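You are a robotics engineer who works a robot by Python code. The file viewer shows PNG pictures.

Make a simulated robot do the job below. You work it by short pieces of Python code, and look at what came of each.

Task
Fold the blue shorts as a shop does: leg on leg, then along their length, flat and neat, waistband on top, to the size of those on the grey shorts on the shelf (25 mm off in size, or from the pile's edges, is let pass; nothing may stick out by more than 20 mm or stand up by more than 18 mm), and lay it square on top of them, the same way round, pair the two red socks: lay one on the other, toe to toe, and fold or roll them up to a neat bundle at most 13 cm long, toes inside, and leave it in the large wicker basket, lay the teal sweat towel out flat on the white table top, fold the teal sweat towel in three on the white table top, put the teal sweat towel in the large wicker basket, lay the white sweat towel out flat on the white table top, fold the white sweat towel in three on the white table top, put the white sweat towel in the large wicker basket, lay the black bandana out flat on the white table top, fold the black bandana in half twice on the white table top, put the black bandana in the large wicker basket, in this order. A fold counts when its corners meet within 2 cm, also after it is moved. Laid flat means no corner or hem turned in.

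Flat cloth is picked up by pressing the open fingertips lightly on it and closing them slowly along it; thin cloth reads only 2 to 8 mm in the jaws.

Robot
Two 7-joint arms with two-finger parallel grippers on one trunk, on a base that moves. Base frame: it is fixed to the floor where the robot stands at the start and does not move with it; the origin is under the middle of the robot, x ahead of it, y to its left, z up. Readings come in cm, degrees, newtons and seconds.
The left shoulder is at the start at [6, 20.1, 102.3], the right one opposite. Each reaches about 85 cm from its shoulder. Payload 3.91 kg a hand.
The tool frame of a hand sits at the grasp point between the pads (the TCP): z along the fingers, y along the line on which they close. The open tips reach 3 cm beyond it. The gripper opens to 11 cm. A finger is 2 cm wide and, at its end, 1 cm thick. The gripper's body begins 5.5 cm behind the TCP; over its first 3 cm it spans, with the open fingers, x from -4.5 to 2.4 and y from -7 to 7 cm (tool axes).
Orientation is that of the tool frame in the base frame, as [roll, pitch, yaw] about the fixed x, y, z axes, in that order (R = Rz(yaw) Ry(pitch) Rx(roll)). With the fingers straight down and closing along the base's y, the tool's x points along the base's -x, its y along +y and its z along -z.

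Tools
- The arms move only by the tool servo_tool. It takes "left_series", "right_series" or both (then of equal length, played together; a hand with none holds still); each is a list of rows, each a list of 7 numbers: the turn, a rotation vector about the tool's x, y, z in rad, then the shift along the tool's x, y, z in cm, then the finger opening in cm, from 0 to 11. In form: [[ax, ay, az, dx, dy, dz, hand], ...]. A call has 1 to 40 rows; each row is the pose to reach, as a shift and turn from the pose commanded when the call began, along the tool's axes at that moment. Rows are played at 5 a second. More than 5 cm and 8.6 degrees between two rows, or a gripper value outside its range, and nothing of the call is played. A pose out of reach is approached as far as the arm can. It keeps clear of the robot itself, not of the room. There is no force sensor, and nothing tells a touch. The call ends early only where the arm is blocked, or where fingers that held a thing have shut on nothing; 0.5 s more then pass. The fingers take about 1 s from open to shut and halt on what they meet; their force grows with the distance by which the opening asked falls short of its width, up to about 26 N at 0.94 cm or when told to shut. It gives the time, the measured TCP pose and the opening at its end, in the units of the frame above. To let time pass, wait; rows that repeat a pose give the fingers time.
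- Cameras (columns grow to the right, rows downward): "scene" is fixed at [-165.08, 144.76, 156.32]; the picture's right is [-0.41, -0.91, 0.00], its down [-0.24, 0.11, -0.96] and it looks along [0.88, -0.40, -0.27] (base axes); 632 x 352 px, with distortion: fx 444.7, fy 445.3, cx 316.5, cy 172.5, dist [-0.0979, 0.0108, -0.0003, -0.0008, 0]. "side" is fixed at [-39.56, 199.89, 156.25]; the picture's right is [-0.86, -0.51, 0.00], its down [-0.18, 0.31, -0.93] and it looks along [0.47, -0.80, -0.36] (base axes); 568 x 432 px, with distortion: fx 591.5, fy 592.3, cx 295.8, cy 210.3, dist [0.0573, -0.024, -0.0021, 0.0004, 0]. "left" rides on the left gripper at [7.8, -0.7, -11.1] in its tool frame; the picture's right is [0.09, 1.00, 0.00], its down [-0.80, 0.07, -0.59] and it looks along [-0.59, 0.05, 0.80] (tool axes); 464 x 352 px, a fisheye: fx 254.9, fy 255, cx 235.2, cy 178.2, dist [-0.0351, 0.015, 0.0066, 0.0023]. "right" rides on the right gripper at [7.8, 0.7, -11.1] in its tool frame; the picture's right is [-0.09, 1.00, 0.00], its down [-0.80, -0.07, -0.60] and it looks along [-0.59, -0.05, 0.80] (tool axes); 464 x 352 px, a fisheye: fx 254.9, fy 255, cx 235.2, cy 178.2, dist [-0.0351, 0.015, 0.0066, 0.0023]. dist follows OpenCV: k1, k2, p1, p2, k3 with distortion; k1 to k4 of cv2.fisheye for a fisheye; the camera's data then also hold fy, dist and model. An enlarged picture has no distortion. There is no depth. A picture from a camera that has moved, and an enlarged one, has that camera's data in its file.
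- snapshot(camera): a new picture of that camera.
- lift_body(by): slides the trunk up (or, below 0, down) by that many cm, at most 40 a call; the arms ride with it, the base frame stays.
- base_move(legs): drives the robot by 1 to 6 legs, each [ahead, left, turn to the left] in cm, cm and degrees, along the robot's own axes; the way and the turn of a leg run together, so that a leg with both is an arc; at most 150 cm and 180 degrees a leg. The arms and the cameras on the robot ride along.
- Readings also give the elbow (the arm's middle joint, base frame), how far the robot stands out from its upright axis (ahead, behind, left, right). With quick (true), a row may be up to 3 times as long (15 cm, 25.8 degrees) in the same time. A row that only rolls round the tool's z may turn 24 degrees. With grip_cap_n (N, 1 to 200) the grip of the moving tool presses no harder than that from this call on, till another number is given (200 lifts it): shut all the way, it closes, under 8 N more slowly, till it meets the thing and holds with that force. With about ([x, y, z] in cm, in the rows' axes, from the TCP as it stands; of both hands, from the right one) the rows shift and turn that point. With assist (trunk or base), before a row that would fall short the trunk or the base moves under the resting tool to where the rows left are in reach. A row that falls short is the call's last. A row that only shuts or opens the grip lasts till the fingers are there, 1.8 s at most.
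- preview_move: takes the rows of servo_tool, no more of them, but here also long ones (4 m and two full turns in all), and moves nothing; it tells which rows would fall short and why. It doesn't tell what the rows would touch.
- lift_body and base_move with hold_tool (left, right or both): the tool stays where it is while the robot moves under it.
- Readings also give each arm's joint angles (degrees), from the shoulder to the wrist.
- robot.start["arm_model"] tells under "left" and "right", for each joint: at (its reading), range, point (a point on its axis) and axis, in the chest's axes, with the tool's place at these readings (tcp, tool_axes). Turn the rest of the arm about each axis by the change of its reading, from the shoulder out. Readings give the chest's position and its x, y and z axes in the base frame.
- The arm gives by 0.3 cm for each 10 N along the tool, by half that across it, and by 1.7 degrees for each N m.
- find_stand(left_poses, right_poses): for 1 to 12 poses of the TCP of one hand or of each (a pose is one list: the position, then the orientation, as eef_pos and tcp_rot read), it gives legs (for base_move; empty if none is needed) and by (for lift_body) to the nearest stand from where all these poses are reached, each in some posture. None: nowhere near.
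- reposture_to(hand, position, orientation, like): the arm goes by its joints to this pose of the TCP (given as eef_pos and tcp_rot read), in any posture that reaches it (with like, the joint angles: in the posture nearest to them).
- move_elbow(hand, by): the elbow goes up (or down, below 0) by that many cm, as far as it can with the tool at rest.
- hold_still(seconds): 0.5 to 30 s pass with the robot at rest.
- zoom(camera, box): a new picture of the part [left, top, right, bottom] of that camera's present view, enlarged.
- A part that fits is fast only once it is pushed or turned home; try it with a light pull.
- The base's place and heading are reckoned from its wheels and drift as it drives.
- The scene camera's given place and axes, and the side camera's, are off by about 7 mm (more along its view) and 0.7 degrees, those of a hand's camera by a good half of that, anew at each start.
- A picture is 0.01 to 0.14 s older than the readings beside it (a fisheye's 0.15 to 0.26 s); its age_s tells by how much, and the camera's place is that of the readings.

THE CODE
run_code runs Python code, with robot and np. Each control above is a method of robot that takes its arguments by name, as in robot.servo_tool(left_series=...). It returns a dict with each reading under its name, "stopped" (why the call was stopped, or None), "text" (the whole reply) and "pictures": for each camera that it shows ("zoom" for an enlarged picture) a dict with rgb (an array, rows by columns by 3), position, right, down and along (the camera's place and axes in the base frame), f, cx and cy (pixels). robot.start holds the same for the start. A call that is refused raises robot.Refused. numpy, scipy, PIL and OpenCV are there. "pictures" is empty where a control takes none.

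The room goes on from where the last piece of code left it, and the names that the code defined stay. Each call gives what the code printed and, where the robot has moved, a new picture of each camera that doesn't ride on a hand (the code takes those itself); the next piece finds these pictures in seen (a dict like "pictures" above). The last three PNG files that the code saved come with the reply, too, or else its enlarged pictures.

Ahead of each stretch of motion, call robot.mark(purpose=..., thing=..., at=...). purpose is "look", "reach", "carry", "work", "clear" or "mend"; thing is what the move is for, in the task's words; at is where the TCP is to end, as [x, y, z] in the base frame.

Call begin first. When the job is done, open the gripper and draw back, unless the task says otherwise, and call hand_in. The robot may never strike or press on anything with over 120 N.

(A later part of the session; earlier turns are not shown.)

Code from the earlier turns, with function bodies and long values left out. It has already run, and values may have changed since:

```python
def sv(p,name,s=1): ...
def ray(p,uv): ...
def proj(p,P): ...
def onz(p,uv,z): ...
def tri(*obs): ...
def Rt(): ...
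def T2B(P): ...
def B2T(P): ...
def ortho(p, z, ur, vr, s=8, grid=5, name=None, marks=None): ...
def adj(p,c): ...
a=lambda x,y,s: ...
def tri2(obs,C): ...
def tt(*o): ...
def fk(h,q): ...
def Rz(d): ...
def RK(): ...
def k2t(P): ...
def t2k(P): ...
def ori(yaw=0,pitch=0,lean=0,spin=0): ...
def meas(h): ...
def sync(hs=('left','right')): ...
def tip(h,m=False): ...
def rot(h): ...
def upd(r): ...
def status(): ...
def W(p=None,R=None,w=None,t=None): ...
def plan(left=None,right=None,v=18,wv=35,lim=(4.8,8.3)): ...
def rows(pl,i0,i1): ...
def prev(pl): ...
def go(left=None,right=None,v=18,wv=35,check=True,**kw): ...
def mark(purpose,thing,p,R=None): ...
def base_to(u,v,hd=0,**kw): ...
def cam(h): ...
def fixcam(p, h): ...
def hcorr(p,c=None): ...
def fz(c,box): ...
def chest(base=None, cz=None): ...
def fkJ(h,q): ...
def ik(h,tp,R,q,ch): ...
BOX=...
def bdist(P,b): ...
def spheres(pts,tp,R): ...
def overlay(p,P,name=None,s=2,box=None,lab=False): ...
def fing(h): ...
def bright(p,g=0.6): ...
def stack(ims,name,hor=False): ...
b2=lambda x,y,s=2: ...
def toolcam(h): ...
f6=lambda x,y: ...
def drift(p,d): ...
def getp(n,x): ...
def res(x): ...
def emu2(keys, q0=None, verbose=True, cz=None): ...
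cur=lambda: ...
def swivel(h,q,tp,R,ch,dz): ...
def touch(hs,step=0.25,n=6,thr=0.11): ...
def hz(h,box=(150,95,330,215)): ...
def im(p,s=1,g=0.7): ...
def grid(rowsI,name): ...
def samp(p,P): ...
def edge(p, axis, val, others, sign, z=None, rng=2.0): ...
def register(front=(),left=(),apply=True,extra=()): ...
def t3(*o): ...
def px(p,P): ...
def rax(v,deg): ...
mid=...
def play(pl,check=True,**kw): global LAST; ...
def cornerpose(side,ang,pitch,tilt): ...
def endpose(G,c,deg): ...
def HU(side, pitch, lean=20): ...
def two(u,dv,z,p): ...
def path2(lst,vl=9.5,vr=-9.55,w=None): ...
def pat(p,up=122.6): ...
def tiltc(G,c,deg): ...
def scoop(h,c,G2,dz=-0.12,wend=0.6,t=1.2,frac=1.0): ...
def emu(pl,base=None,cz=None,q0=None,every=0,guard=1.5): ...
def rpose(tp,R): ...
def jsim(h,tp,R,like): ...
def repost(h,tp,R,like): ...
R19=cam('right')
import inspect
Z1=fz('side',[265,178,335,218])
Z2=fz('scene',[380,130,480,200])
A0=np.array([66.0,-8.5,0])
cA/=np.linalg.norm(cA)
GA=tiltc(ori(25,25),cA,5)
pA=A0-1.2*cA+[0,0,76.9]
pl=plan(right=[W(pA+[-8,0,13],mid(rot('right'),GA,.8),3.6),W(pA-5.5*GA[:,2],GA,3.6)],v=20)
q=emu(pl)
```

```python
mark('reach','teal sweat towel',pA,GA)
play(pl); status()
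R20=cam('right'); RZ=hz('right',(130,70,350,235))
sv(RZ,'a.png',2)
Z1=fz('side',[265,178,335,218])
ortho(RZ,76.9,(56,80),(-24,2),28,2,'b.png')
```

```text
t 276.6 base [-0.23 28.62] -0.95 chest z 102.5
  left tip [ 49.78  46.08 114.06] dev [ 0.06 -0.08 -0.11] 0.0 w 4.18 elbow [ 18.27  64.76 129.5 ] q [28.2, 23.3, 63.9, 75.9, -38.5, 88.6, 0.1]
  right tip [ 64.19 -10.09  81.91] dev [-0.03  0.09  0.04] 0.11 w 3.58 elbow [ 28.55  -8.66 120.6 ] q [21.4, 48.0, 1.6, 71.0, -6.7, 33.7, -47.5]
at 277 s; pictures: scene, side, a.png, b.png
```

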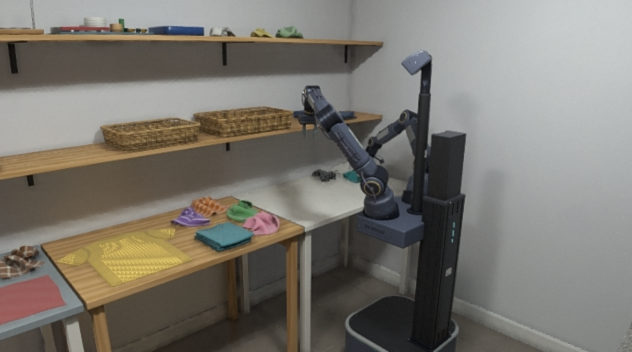

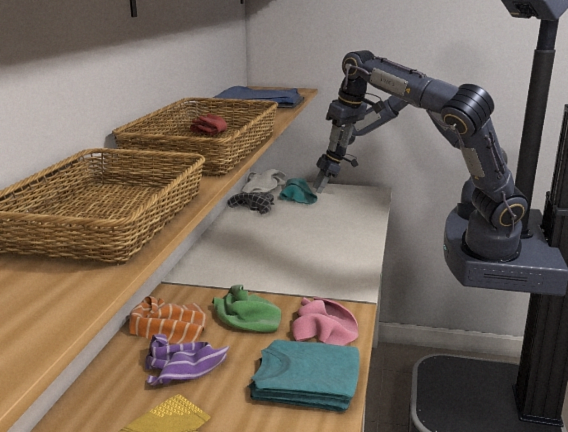

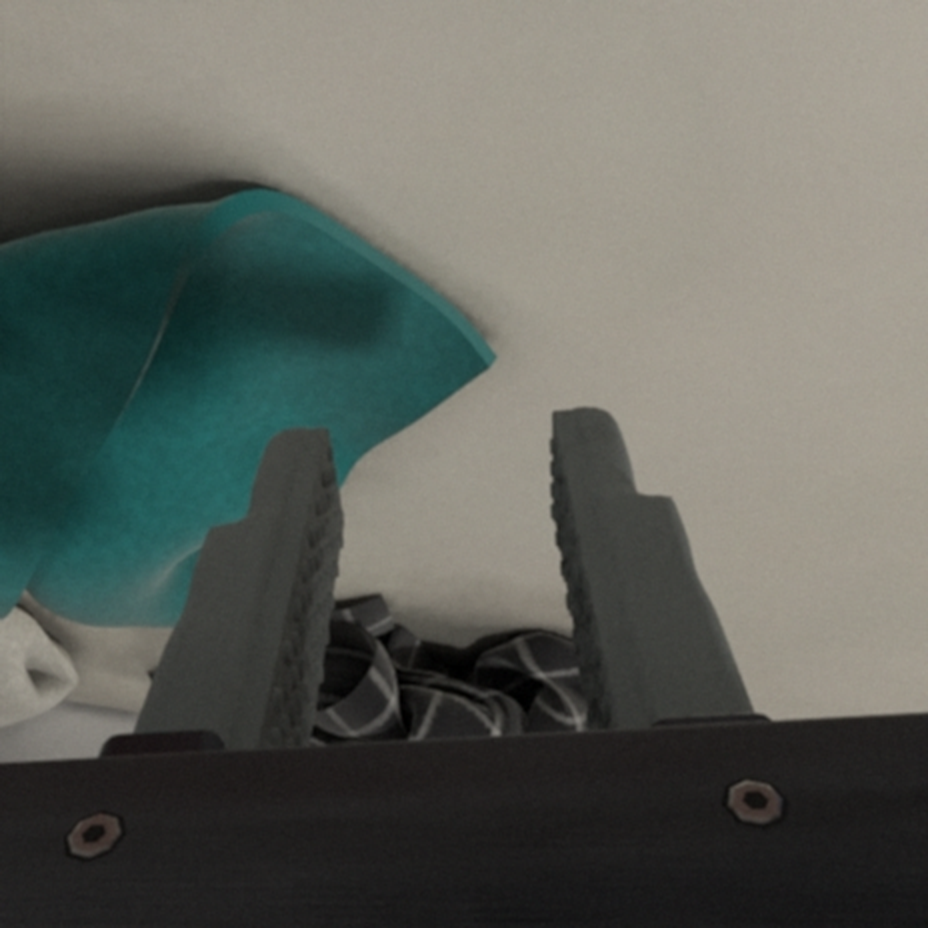

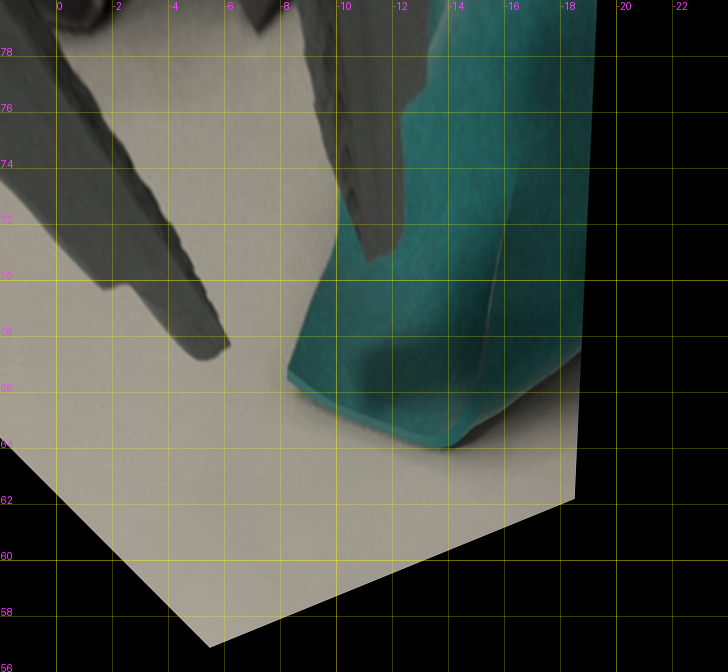

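```python
print(t3((RZ,b2(494,357)),(Z1,b2(724,516))))
A0=np.array([66.6,-8.3,0]); fw=np.array([0.91,0.42,0])
pA=A0-1.3*cA+0.3*fw+[0,0,76.72]
go(right=[W(pA-1.5*GA[:,2],GA,3.6),W(pA,t=0.5)],v=10)
print(tip('right',1)-tip('right'))
RZ=hz('right',(130,70,350,235))
go(right=scoop('right',cA,GA,dz=-0.12,wend=0.9,t=1.1))
status()
RZ2=hz('right',(130,70,350,235)); Z2=fz('side',[265,178,335,218])
stack([im(RZ,1.3),im(RZ2,1.3)],'a.png',True); sv(Z2,'b.png',1.5)
```

```text
(array([66.21, -8.37, 77.1 ]), [0.06, 0.06])
[-0.1   0.14  0.02]
t 281.3 base [-0.23 28.62] -0.95 chest z 102.5
  left tip [ 49.78  46.08 114.06] dev [ 0.06 -0.08 -0.11] 0.0 w 4.18 elbow [ 18.17  64.8  129.5 ] q [28.2, 23.2, 64.0, 76.0, -38.5, 88.5, 0.1]
  right tip [ 67.92 -10.47  76.76] dev [-0.06  0.11  0.08] 0.34 w 0.28 elbow [ 32.01  -8.61 115.  ] q [22.3, 59.2, 2.3, 58.4, -6.6, 35.1, -48.5]
at 281 s; pictures: scene, side, a.png, b.png
```

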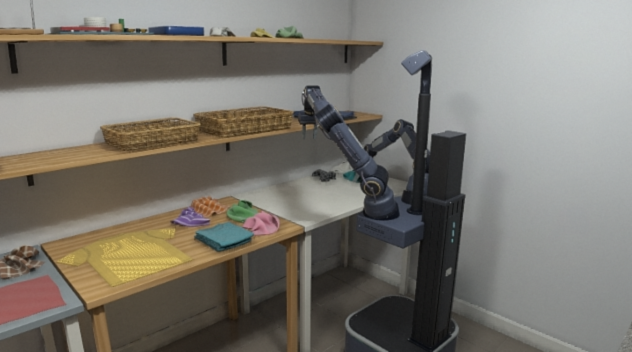

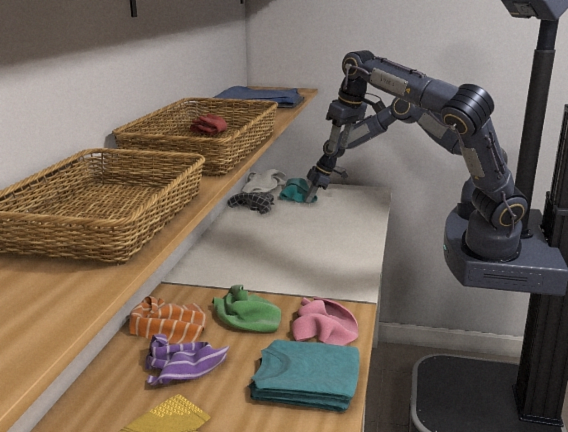

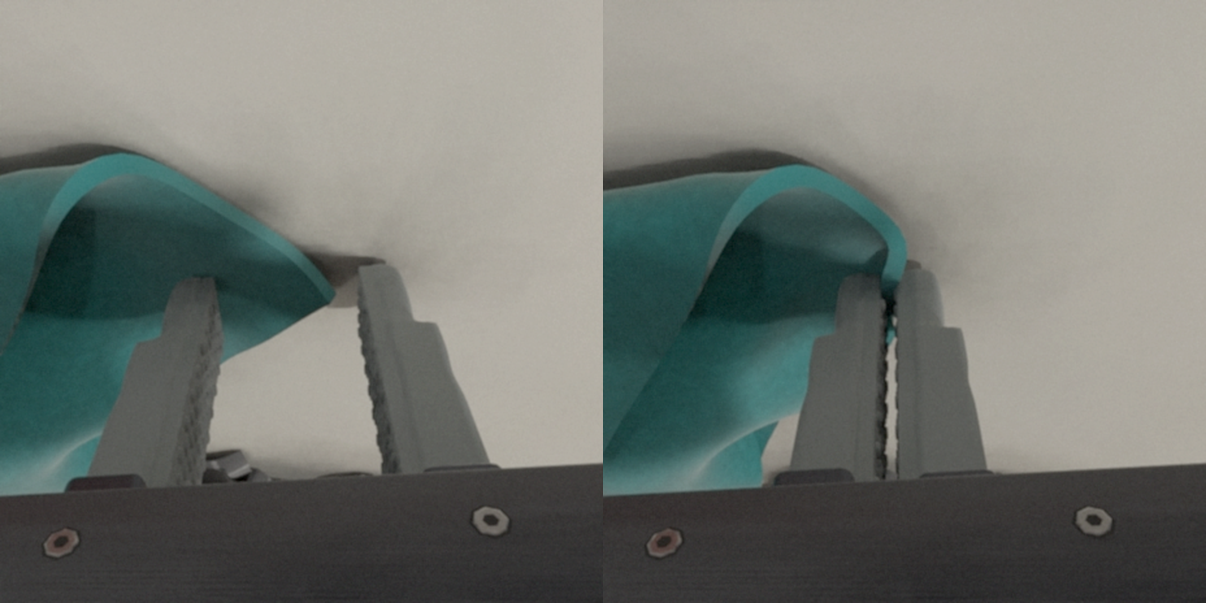

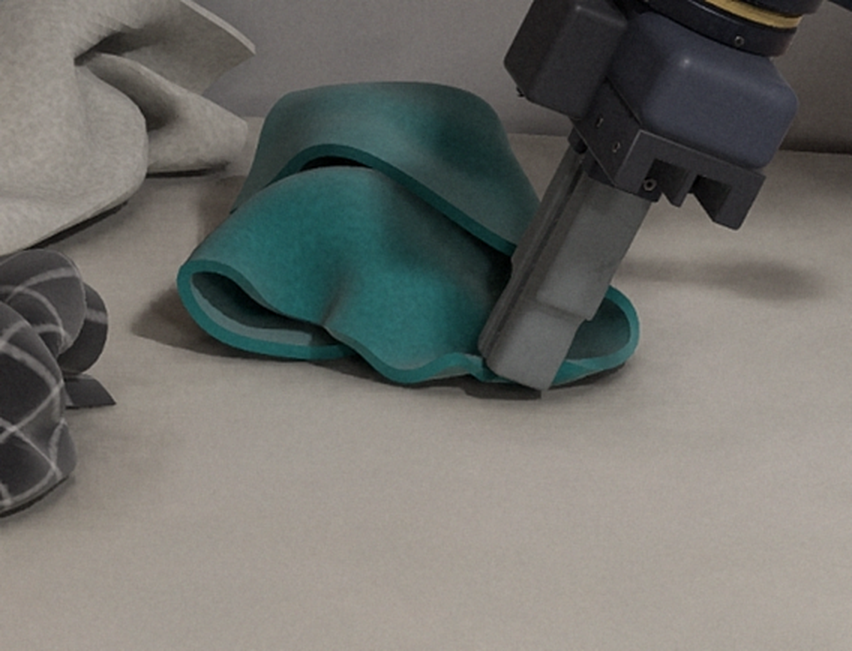

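```python
GH=HU(-1,12,15)
pH=np.array([50,17,116.])
pl=plan(right=[W([65,-9,86],mid(GA,GH,.15)),W([57,-1,102],mid(GA,GH,.55)),W(pH,GH)],v=17)
emu(pl)
mark('carry','teal sweat towel',pH,GH)
play(pl); status()
Z1=fz('side',[255,115,385,250]); Z2=fz('scene',[320,105,420,215]); R21=cam('right'); L21=cam('left')
stack([im(Z1,1.6),im(Z2,1.6*432/352)],'a.png',True); stack([im(L21,1.5),im(R21,1.5)],'b.png',True)
```

```text
right rows 18 q [ -6.  21.  23.  69. -17.  83. -67.] elbow [ 17.  -2. 133.] wrist [ 45.  11. 138.] err 0.02 {'shelf': 5.6}
arm-arm 21.9
t 285.7 base [-0.23 28.62] -0.95 chest z 102.5
  left tip [ 49.77  46.15 114.05] dev [ 0.05 -0.01 -0.12] 0.0 w 4.18 elbow [ 18.27  64.76 129.5 ] q [28.2, 23.3, 63.9, 75.9, -38.5, 88.6, 0.1]
  right tip [ 49.92  17.15 116.02] dev [-0.08  0.15  0.02] 0.17 w 0.25 elbow [ 17.05  -1.82 132.7 ] q [-5.8, 20.6, 23.3, 69.5, -17.2, 83.4, -66.6]
at 286 s; pictures: scene, side, b.png
```

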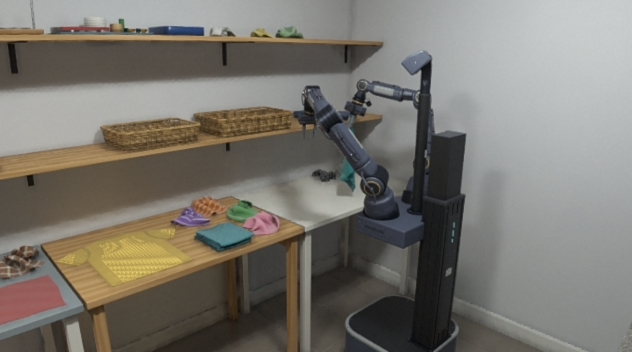

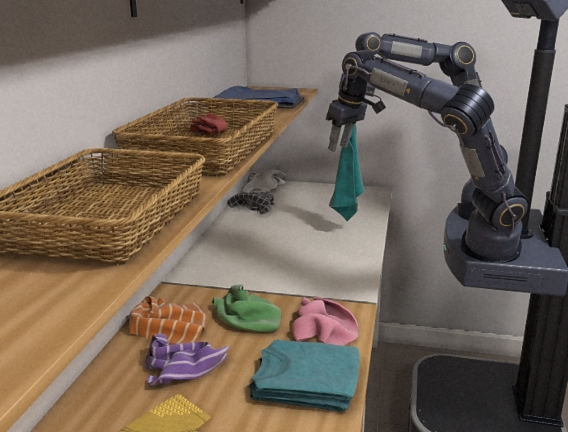

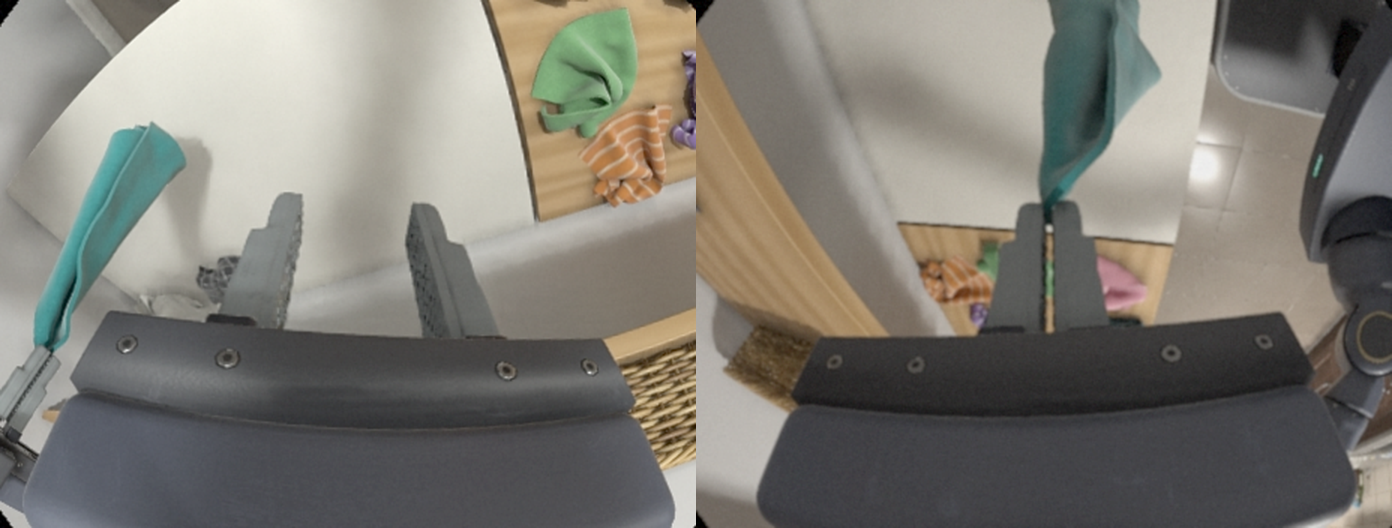

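```python
Z1=fz('side',[310,150,390,230]); Z2=fz('scene',[322,148,372,200]); LZ=hz('left',(10,70,140,240)); RZ=hz('right',(190,0,330,150))
print([p['rgb'].shape for p in (Z1,Z2,LZ,RZ)])
sv(Z1,'a.png',2); sv(Z2,'b.png',2); stack([im(LZ,2),im(RZ,2)],'c.png',True)
```

```text
[(434, 568, 3), (351, 632, 3), (464, 464, 3), (464, 464, 3)]
at 289 s; pictures: a.png, b.png, c.png
```

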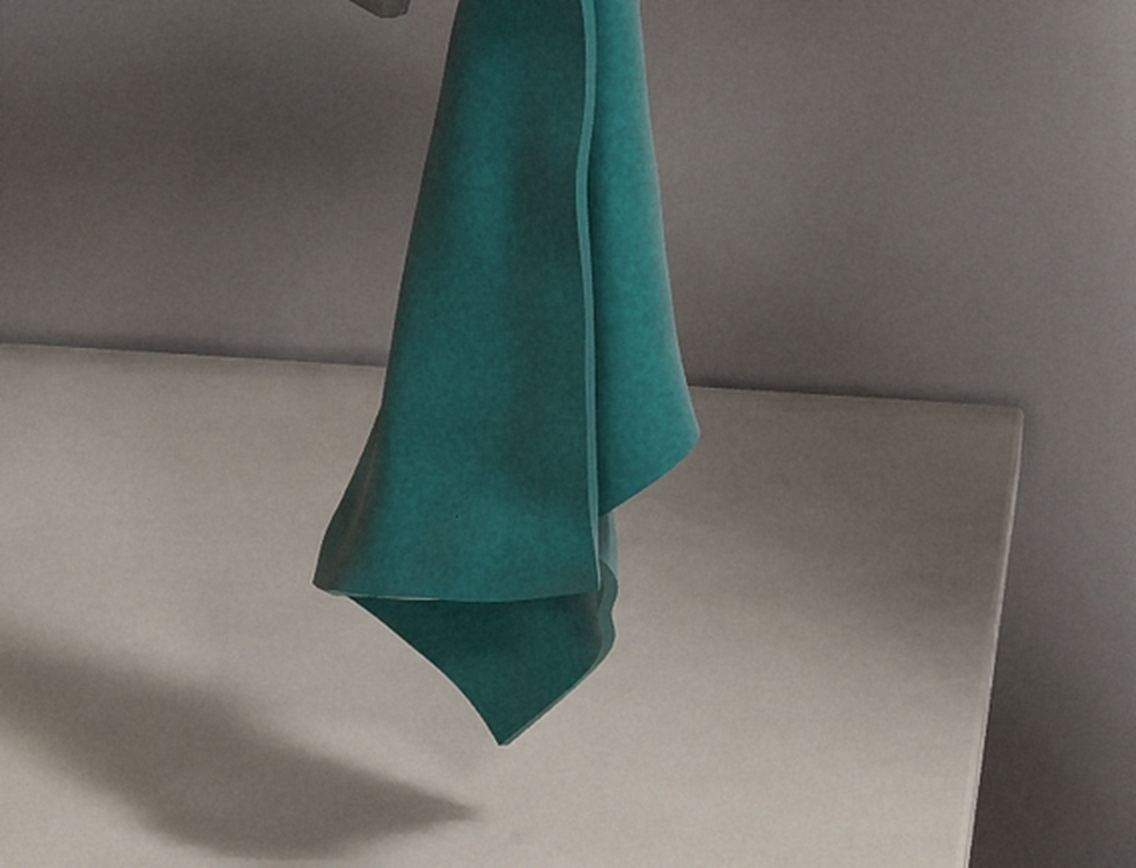

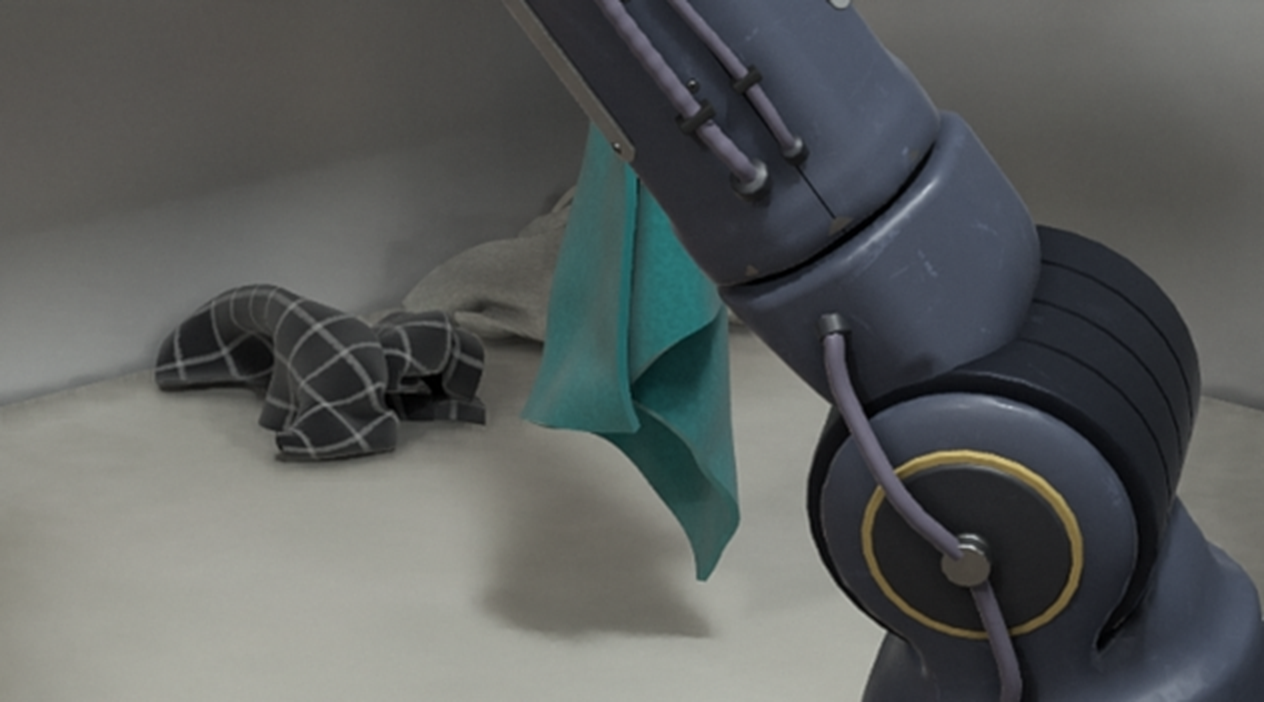

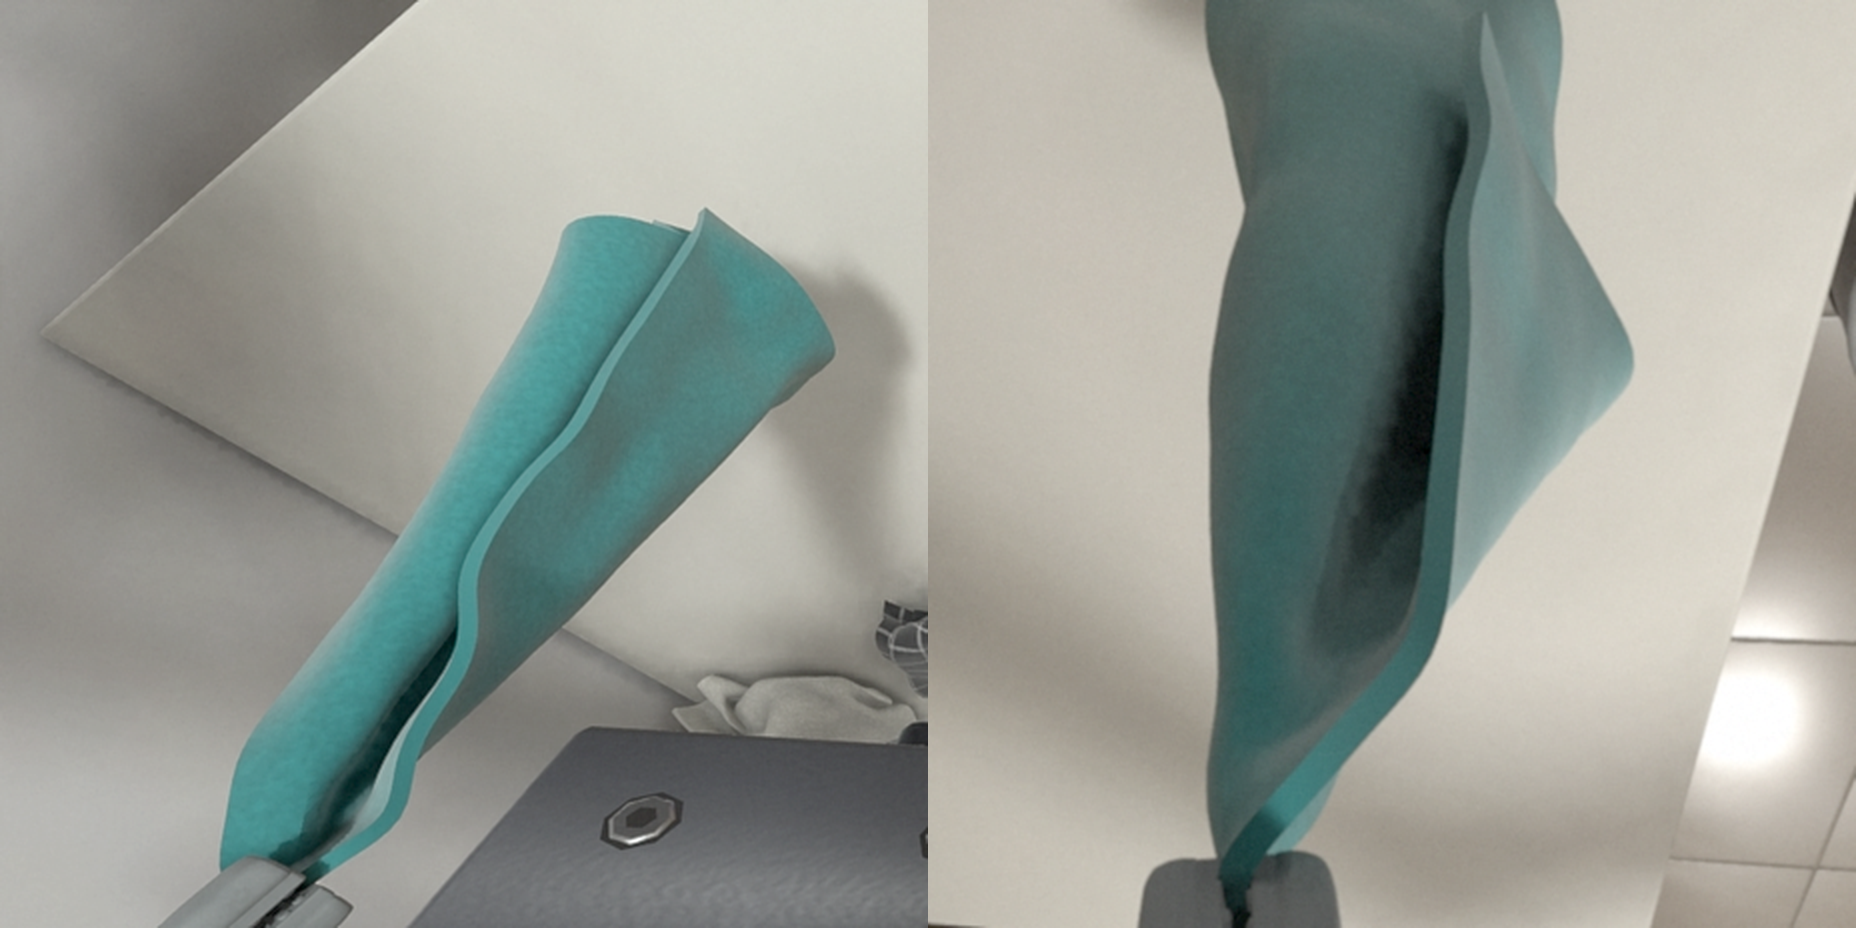

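```python
print('D',t3((Z1,b2(597,592)),(Z2,b2(637,430)),(LZ,b2(706,209))))
print('D',t3((Z1,b2(597,592)),(Z2,b2(637,430))), t3((Z2,b2(637,430)),(LZ,b2(706,209))))
print('C',t3((Z1,b2(503,743)),(Z2,b2(702,579))))
print('F',t3((Z1,b2(316,584)),(Z2,b2(524,416)),(LZ,b2(834,352))))
def curve(pa,uva,pb,polyb):
    # best match of point in a to polyline in b
    best=None
    polyb=np.array(polyb,float)
    for i in range(len(polyb)-1):
        for f in np.linspace(0,1,21):
            X,e=t3((pa,b2(*uva)),(pb,b2(*(polyb[i]*(1-f)+polyb[i+1]*f))))
            if best is None or sum(e)<best[1]: best=(X,sum(e))
    return best
eS=[(637,430),(633,400),(629,370),(631,300),(634,240),(636,180)]
for uv in [(597,540),(590,480),(588,400),(588,300),(581,200)]: print(curve(Z1,uv,Z2,eS))
bS=[(637,430),(600,433),(560,428),(524,416)]
for uv in [(550,597),(480,601),(400,596)]: print(curve(Z1,uv,LZ,[(706,209),(740,238),(785,270),(815,310),(834,352)]))
```

```text
D (array([47.12, 19.3 , 87.97]), [0.13, 0.2, 0.18])
D (array([47.29, 18.85, 87.88]), [0.05, 0.05]) (array([47.  , 19.4 , 88.02]), [0.17, 0.17])
C (array([50.86, 10.34, 79.08]), [0.16, 0.16])
F (array([55.77, 16.81, 86.33]), [0.53, 0.34, 0.45])
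(array([47.32, 19.17, 89.62]), 0.02)
(array([47.61, 19.04, 91.45]), 0.06)
(array([47.78, 18.83, 93.97]), 0.04)
(array([47.92, 18.61, 97.01]), 0.0)
(array([48.29, 17.92, 98.9 ]), 1.9)
(array([48.62, 19.62, 87.85]), 0.04)
(array([50.71, 20.08, 87.75]), 0.02)
(array([53.24, 19.21, 87.41]), 0.0)
at 289 s; pictures: none, as the robot has not moved
```

```python
RZ2=hz('right',(200,0,320,80)); sv(RZ2,'a.png',2)
print('F2',t3((Z1,b2(698,435)),(RZ,b2(1633-928,360))))
for uv in [(1485-928,10),(1455-928,250),(1435-928,580)]:
    print([B2T(onz(RZ,[b2(*uv)],z))[0].round(1) for z in (92,94,100,105,110)])
```

```text
F2 (array([44.22, 18.9 , 93.1 ]), [0.23, 0.23])
[array([48.4, 12. , 92. ]), array([48.3, 11.6, 94. ]), array([ 48. ,  10.6, 100. ]), array([ 47.8,   9.7, 105. ]), array([ 47.6,   8.8, 110. ])]
[array([48.8, 16.6, 92. ]), array([48.7, 16. , 94. ]), array([ 48.3,  14.2, 100. ]), array([ 48.1,  12.6, 105. ]), array([ 47.8,  11.1, 110. ])]
[array([48.9, 25.7, 92. ]), array([48.8, 24.6, 94. ]), array([ 48.4,  21.2, 100. ]), array([ 48.1,  18.4, 105. ]), array([ 47.8,  15.5, 110. ])]
at 291 s; pictures: a.png
```

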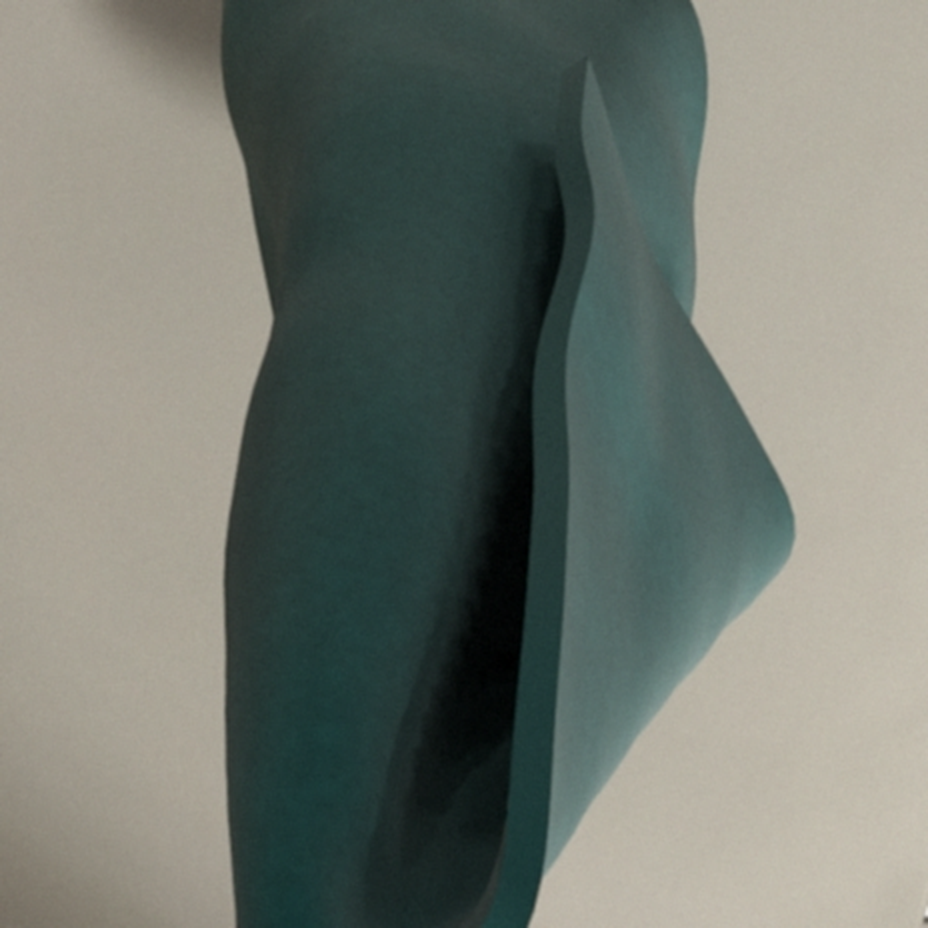

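```python
def HV(pitch,lean=20): return rax([0,1,0],-pitch)@ori(-90,-lean,0,0)   # right hand, closing along u, camera inward
def tl(R,deg=10): return rax([0,1,0],-deg)@R
GL=ori(-60,68)
GR=tl(ori(-90,3),8)
pR=np.array([53,18,115.7]); pL=np.array([50.5,32,97.5])
pl=plan(left=[W([50,44,110],mid(rot('left'),GL,.3)),W([50,39,103],mid(rot('left'),GL,.7)),W(pL,GL,3.6)],
        right=[W([51,17.3,116],tl(ori(30,11),10)),W([52,17.7,116],tl(ori(-30,7),9)),W(pR,GR)],wv=45)
q=emu(pl,every=4)
b=[-0.23,28.62,-0.95]
emu2([(b,{'left':(pL,GL),'right':(pR,GR)}),(b,{'left':([55,23.5,95],GL),'right':(pR,GR)}),(b,{'left':([57,38,110],HU(1,25,15)),'right':([57,17.5,110],HV(25,20))}),(b,{'left':([62,38,100],HU(1,25,15)),'right':([62,17.5,100],HV(25,20))}),(b,{'left':([47,38,77.5],HU(1,35,15)),'right':([47,17.5,77.5],HV(35,20))})],q0=q)
```

```text
0 [ 49.74  46.12 114.04] [ 29.  23.  64.  76. -38.  88.  -1.] [ 18.  65. 130.] 0.0
   4 [ 49.93  45.25 112.18] [ 40.  20.  69.  85. -32.  74.  -6.] [ 16.  66. 130.] 0.0
   8 [ 50.    43.7  109.48] [ 52.  20.  76.  95. -27.  58. -14.] [ 14.  68. 129.] 0.0
   12 [ 50.    41.11 105.58] [ 62.  26.  82. 106. -26.  40. -22.] [ 14.  71. 127.] 0.0
   16 [ 50.02  37.92 101.92] [ 61.  36.  80. 114. -31.  25. -28.] [ 16.  74. 122.] 0.0
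   20 [50.3  34.16 98.89] [ 57.  46.  74. 117. -36.  13. -33.] [ 20.  75. 118.] 0.0
left rows 24 q [ 54.  52.  71. 118. -40.   8. -36.] elbow [ 22.  76. 115.] wrist [ 40.  51. 106.] err 0.04 {}
   0 [ 50.05  17.01 116.  ] [ -6.  21.  23.  70. -18.  83. -64.] [ 17.  -2. 133.] 0.0
   4 [ 50.55  17.15 116.  ] [-12.  19.  18.  73. -21.  78. -32.] [ 16.  -1. 133.] 0.0
   8 [ 51.09  17.33 116.  ] [-19.  20.  12.  73. -27.  79.   4.] [ 16.   1. 134.] 0.0
   12 [ 51.64  17.56 116.  ] [-26.  24.   7.  68. -29.  84.  38.] [ 18.   3. 134.] 0.0
   16 [ 52.18  17.76 115.99] [-30.  28.   1.  61. -28.  90.  68.] [ 19.   5. 133.] 0.0
   20 [ 52.72  17.93 115.82] [-31.  32.  -4.  55. -24.  94.  97.] [ 21.   7. 133.] 0.0
right rows 24 q [-32.  34.  -7.  52. -21.  96. 112.] elbow [ 22.   7. 132.] wrist [ 50.  19. 139.] err 0.05 {}
arm-arm 18.2
  [-0.23, 28.62, -0.95] aa 22.7 err 0.0 {} [ 30.  67. 116.] [ 22.   8. 132.] [ 29.  55.  52. 107. -38.  -2. -32.] [-31.  34.  -7.  52. -20.  96. 112.]
  [-0.23, 28.62, -0.95] aa 14.6 err 0.0 {'shelf': 7.9, 'bfront': 7.3, 'bright': 7.5} [ 23.  64. 127.] [ 18.   1. 133.] [ 19.  32.  58.  79. -46.  67. -54.] [-15.  23.  -1.  78.  -4.  56.  97.]
  [-0.23, 28.62, -0.95] aa 15.3 err 0.0 {'shelf': 2.5, 'bfront': 3.7, 'bright': 3.8} [ 28.  64. 123.] [ 24.   1. 130.] [ 19.  43.  52.  80. -54.  57. -53.] [-10.  35.  -0.  78.  -2.  44.  91.]
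  [-0.23, 28.62, -0.95] aa 15.3 err 0.0 {'shelf': 5.7, 'table': 4.2, 'bfront': 7.3, 'bright': 7.4} [ 30.  67. 117.] [ 29.  -2. 124.] [  28.   54.   36.  127. -142.   39.   27.] [  5.  46.   4. 125.  -7. -23.  81.]
at 291 s; pictures: none, as the robot has not moved
```

```python
mark('reach','teal sweat towel',pL,GL)
play(pl); robot.hold_still(seconds=0.8); status()
Z1=fz('side',[300,140,400,235]); Z2=fz('scene',[315,135,380,200]); LZ=hz('left',(110,20,360,270)); R22=cam('right')
sv(Z1,'a.png',2); sv(Z2,'b.png',2); stack([im(LZ,2),im(R22,2)],'c.png',True)
```

```text
t 297.6 base [-0.23 28.62] -0.95 chest z 102.5
  left tip [50.52 32.06 97.41] dev [ 0.02  0.06 -0.09] 0.29 w 3.58 elbow [ 22.21  75.46 114.8 ] q [54.1, 51.7, 70.4, 118.0, -37.9, 7.6, -37.4]
  right tip [ 52.92  18.14 115.7 ] dev [-0.08  0.14  0.  ] 0.13 w 0.25 elbow [ 21.25   7.59 132.4 ] q [-32.5, 33.6, -8.0, 52.8, -20.0, 96.0, 111.8]
at 299 s; pictures: scene, side, a.png, b.png, c.png
```

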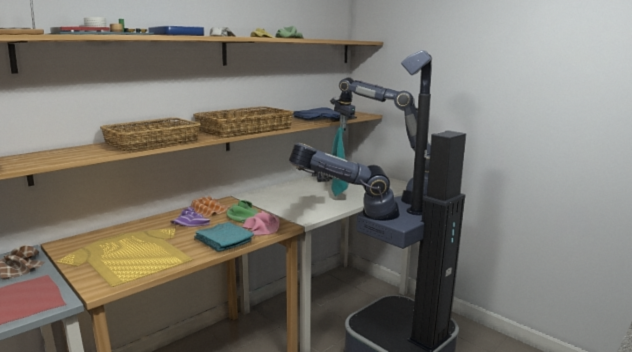

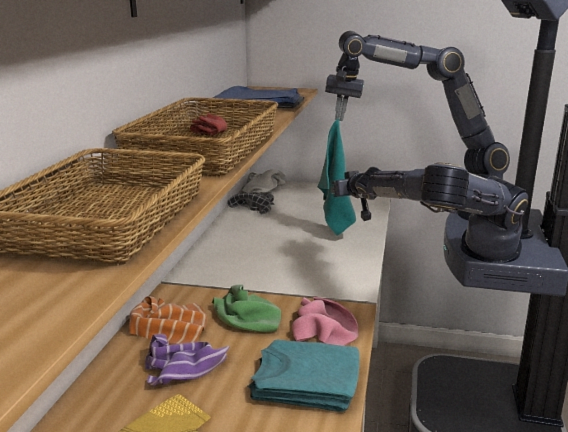

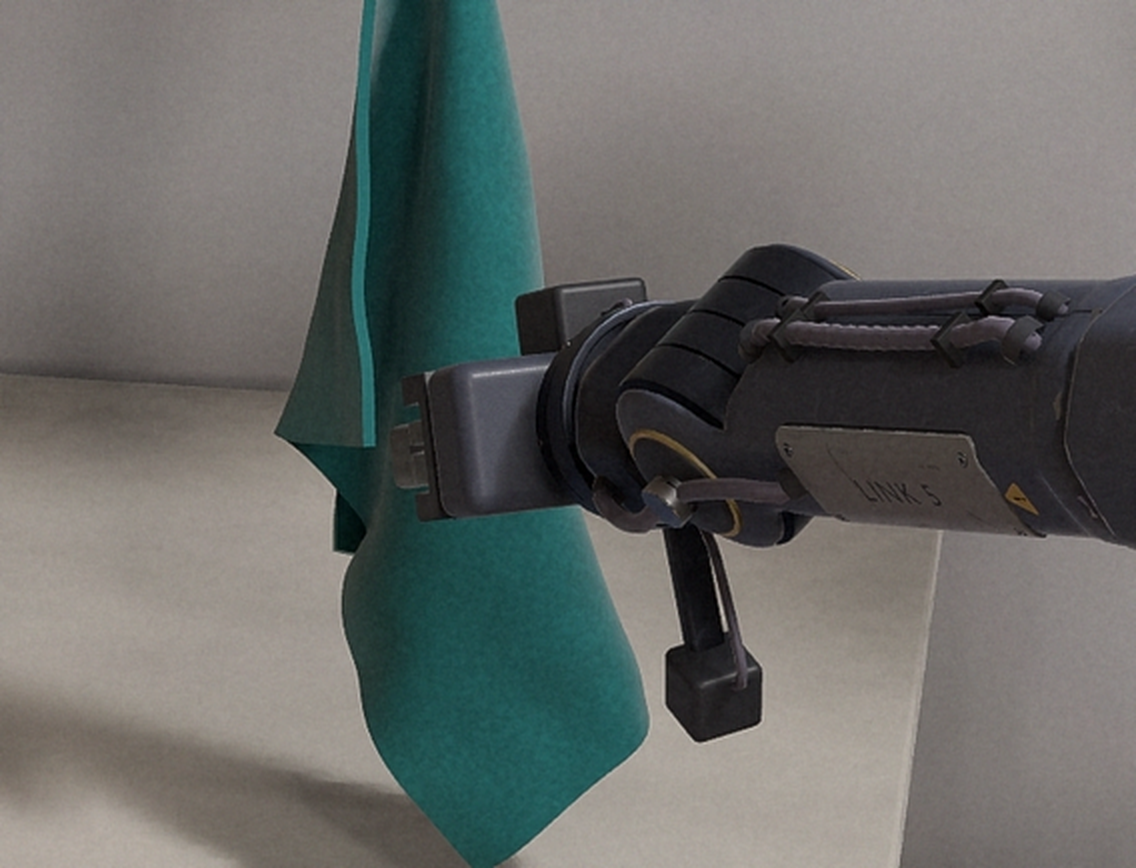

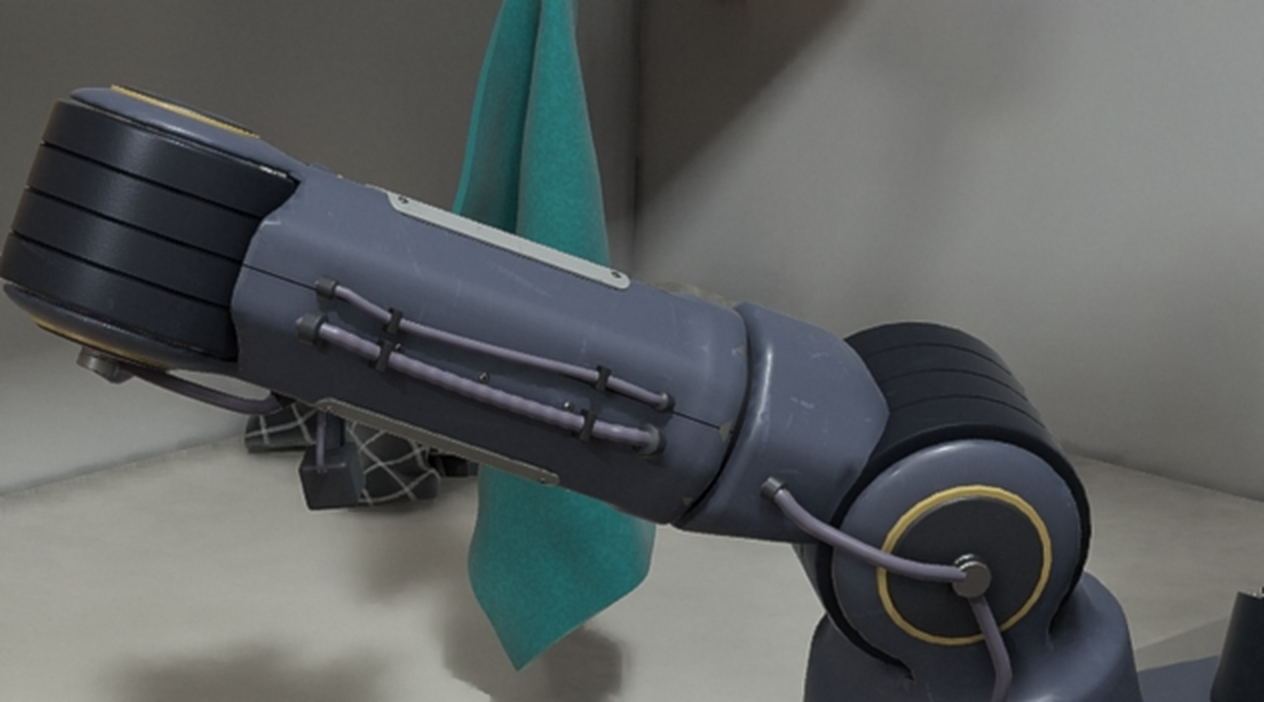

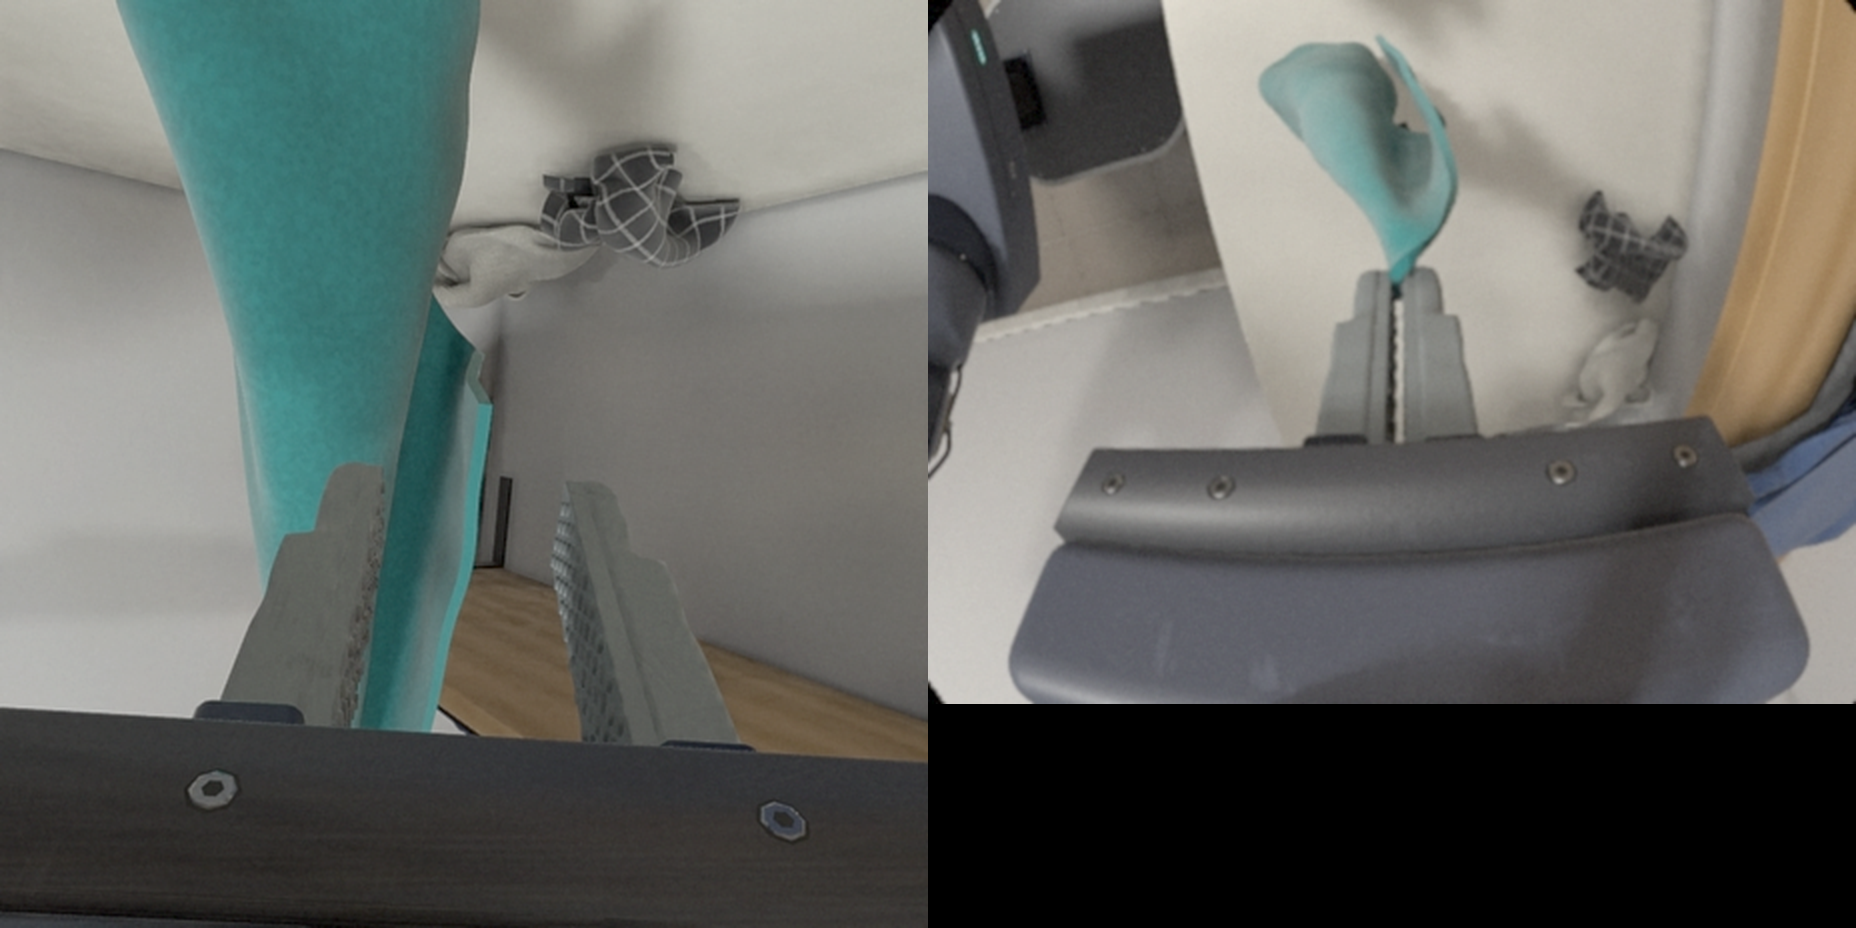

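```python
print('B',t3((Z1,b2(369,446)),(LZ,b2(484,404)),(R22,b2(1381-928,37))))
print('B',t3((LZ,b2(484,404)),(R22,b2(1381-928,37))))
eL=[(484,404),(476,480),(470,560),(455,620),(437,690),(430,730)]
for uv in [(368,400),(363,350),(358,280),(362,200)]: print(curve(Z1,uv,LZ,eL))
print('F',t3((Z1,b2(276,433)),(LZ,b2(482,355))))
for uv in [(340,445),(305,443)]: print(curve(Z1,uv,LZ,[(484,404),(474,378),(482,355)]))
ortho(R22,93.5,(42,66),(8,34),28,2,'a.png')
```

```text
B (array([55.04, 25.03, 94.98]), [0.36, 0.15, 0.25])
B (array([55.26, 24.97, 95.02]), [0.01, 0.01])
(array([54.64, 25.85, 96.87]), 0.02)
(array([54.9 , 25.46, 98.54]), 0.02)
(array([ 55.25,  24.75, 100.8 ]), 0.04)
(array([ 55.28,  23.98, 103.43]), 0.04)
F (array([58.9 , 18.88, 93.  ]), [0.03, 0.03])
(array([55.95, 23.21, 94.24]), 0.0)
(array([57.53, 20.93, 93.43]), 0.0)
at 299 s; pictures: a.png
```

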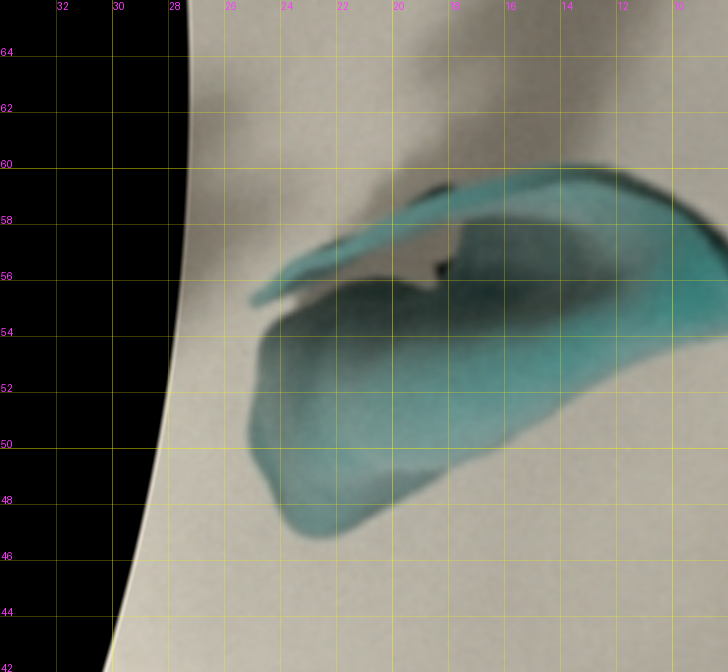

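```python
GL=ori(-60,77); pB=np.array([56.4,22.9,95.9])
pl=plan(left=[W(pB-5*GL[:,2],GL,2.8),W(pB,GL,2.6)],v=9)
emu(pl)
mark('reach','teal sweat towel',pB,GL)
play(pl); status()
LZ=hz('left',(140,70,330,260)); Z1=fz('side',[305,160,365,220]); RZ=hz('right',(170,0,290,110))
stack([im(LZ,1.5),im(RZ,1.5)],'a.png',True); sv(Z1,'b.png',1.5)
```

```text
left rows 9 q [ 35.  64.  59. 106. -40.  -5. -40.] elbow [ 32.  69. 110.] wrist [ 45.  43. 101.] err 0.04 {}
arm-arm 23.3
t 301.4 base [-0.23 28.62] -0.95 chest z 102.5
  left tip [56.43 22.94 95.78] dev [ 0.03  0.04 -0.12] 0.28 w 2.7 elbow [ 31.44  69.4  110.4 ] q [35.1, 64.2, 59.2, 106.2, -39.9, -4.9, -39.8]
  right tip [ 52.92  18.12 115.7 ] dev [-0.08  0.12  0.  ] 0.14 w 0.25 elbow [ 21.15   7.63 132.4 ] q [-32.6, 33.6, -8.0, 52.9, -20.0, 96.0, 111.8]
at 302 s; pictures: scene, side, a.png, b.png
```

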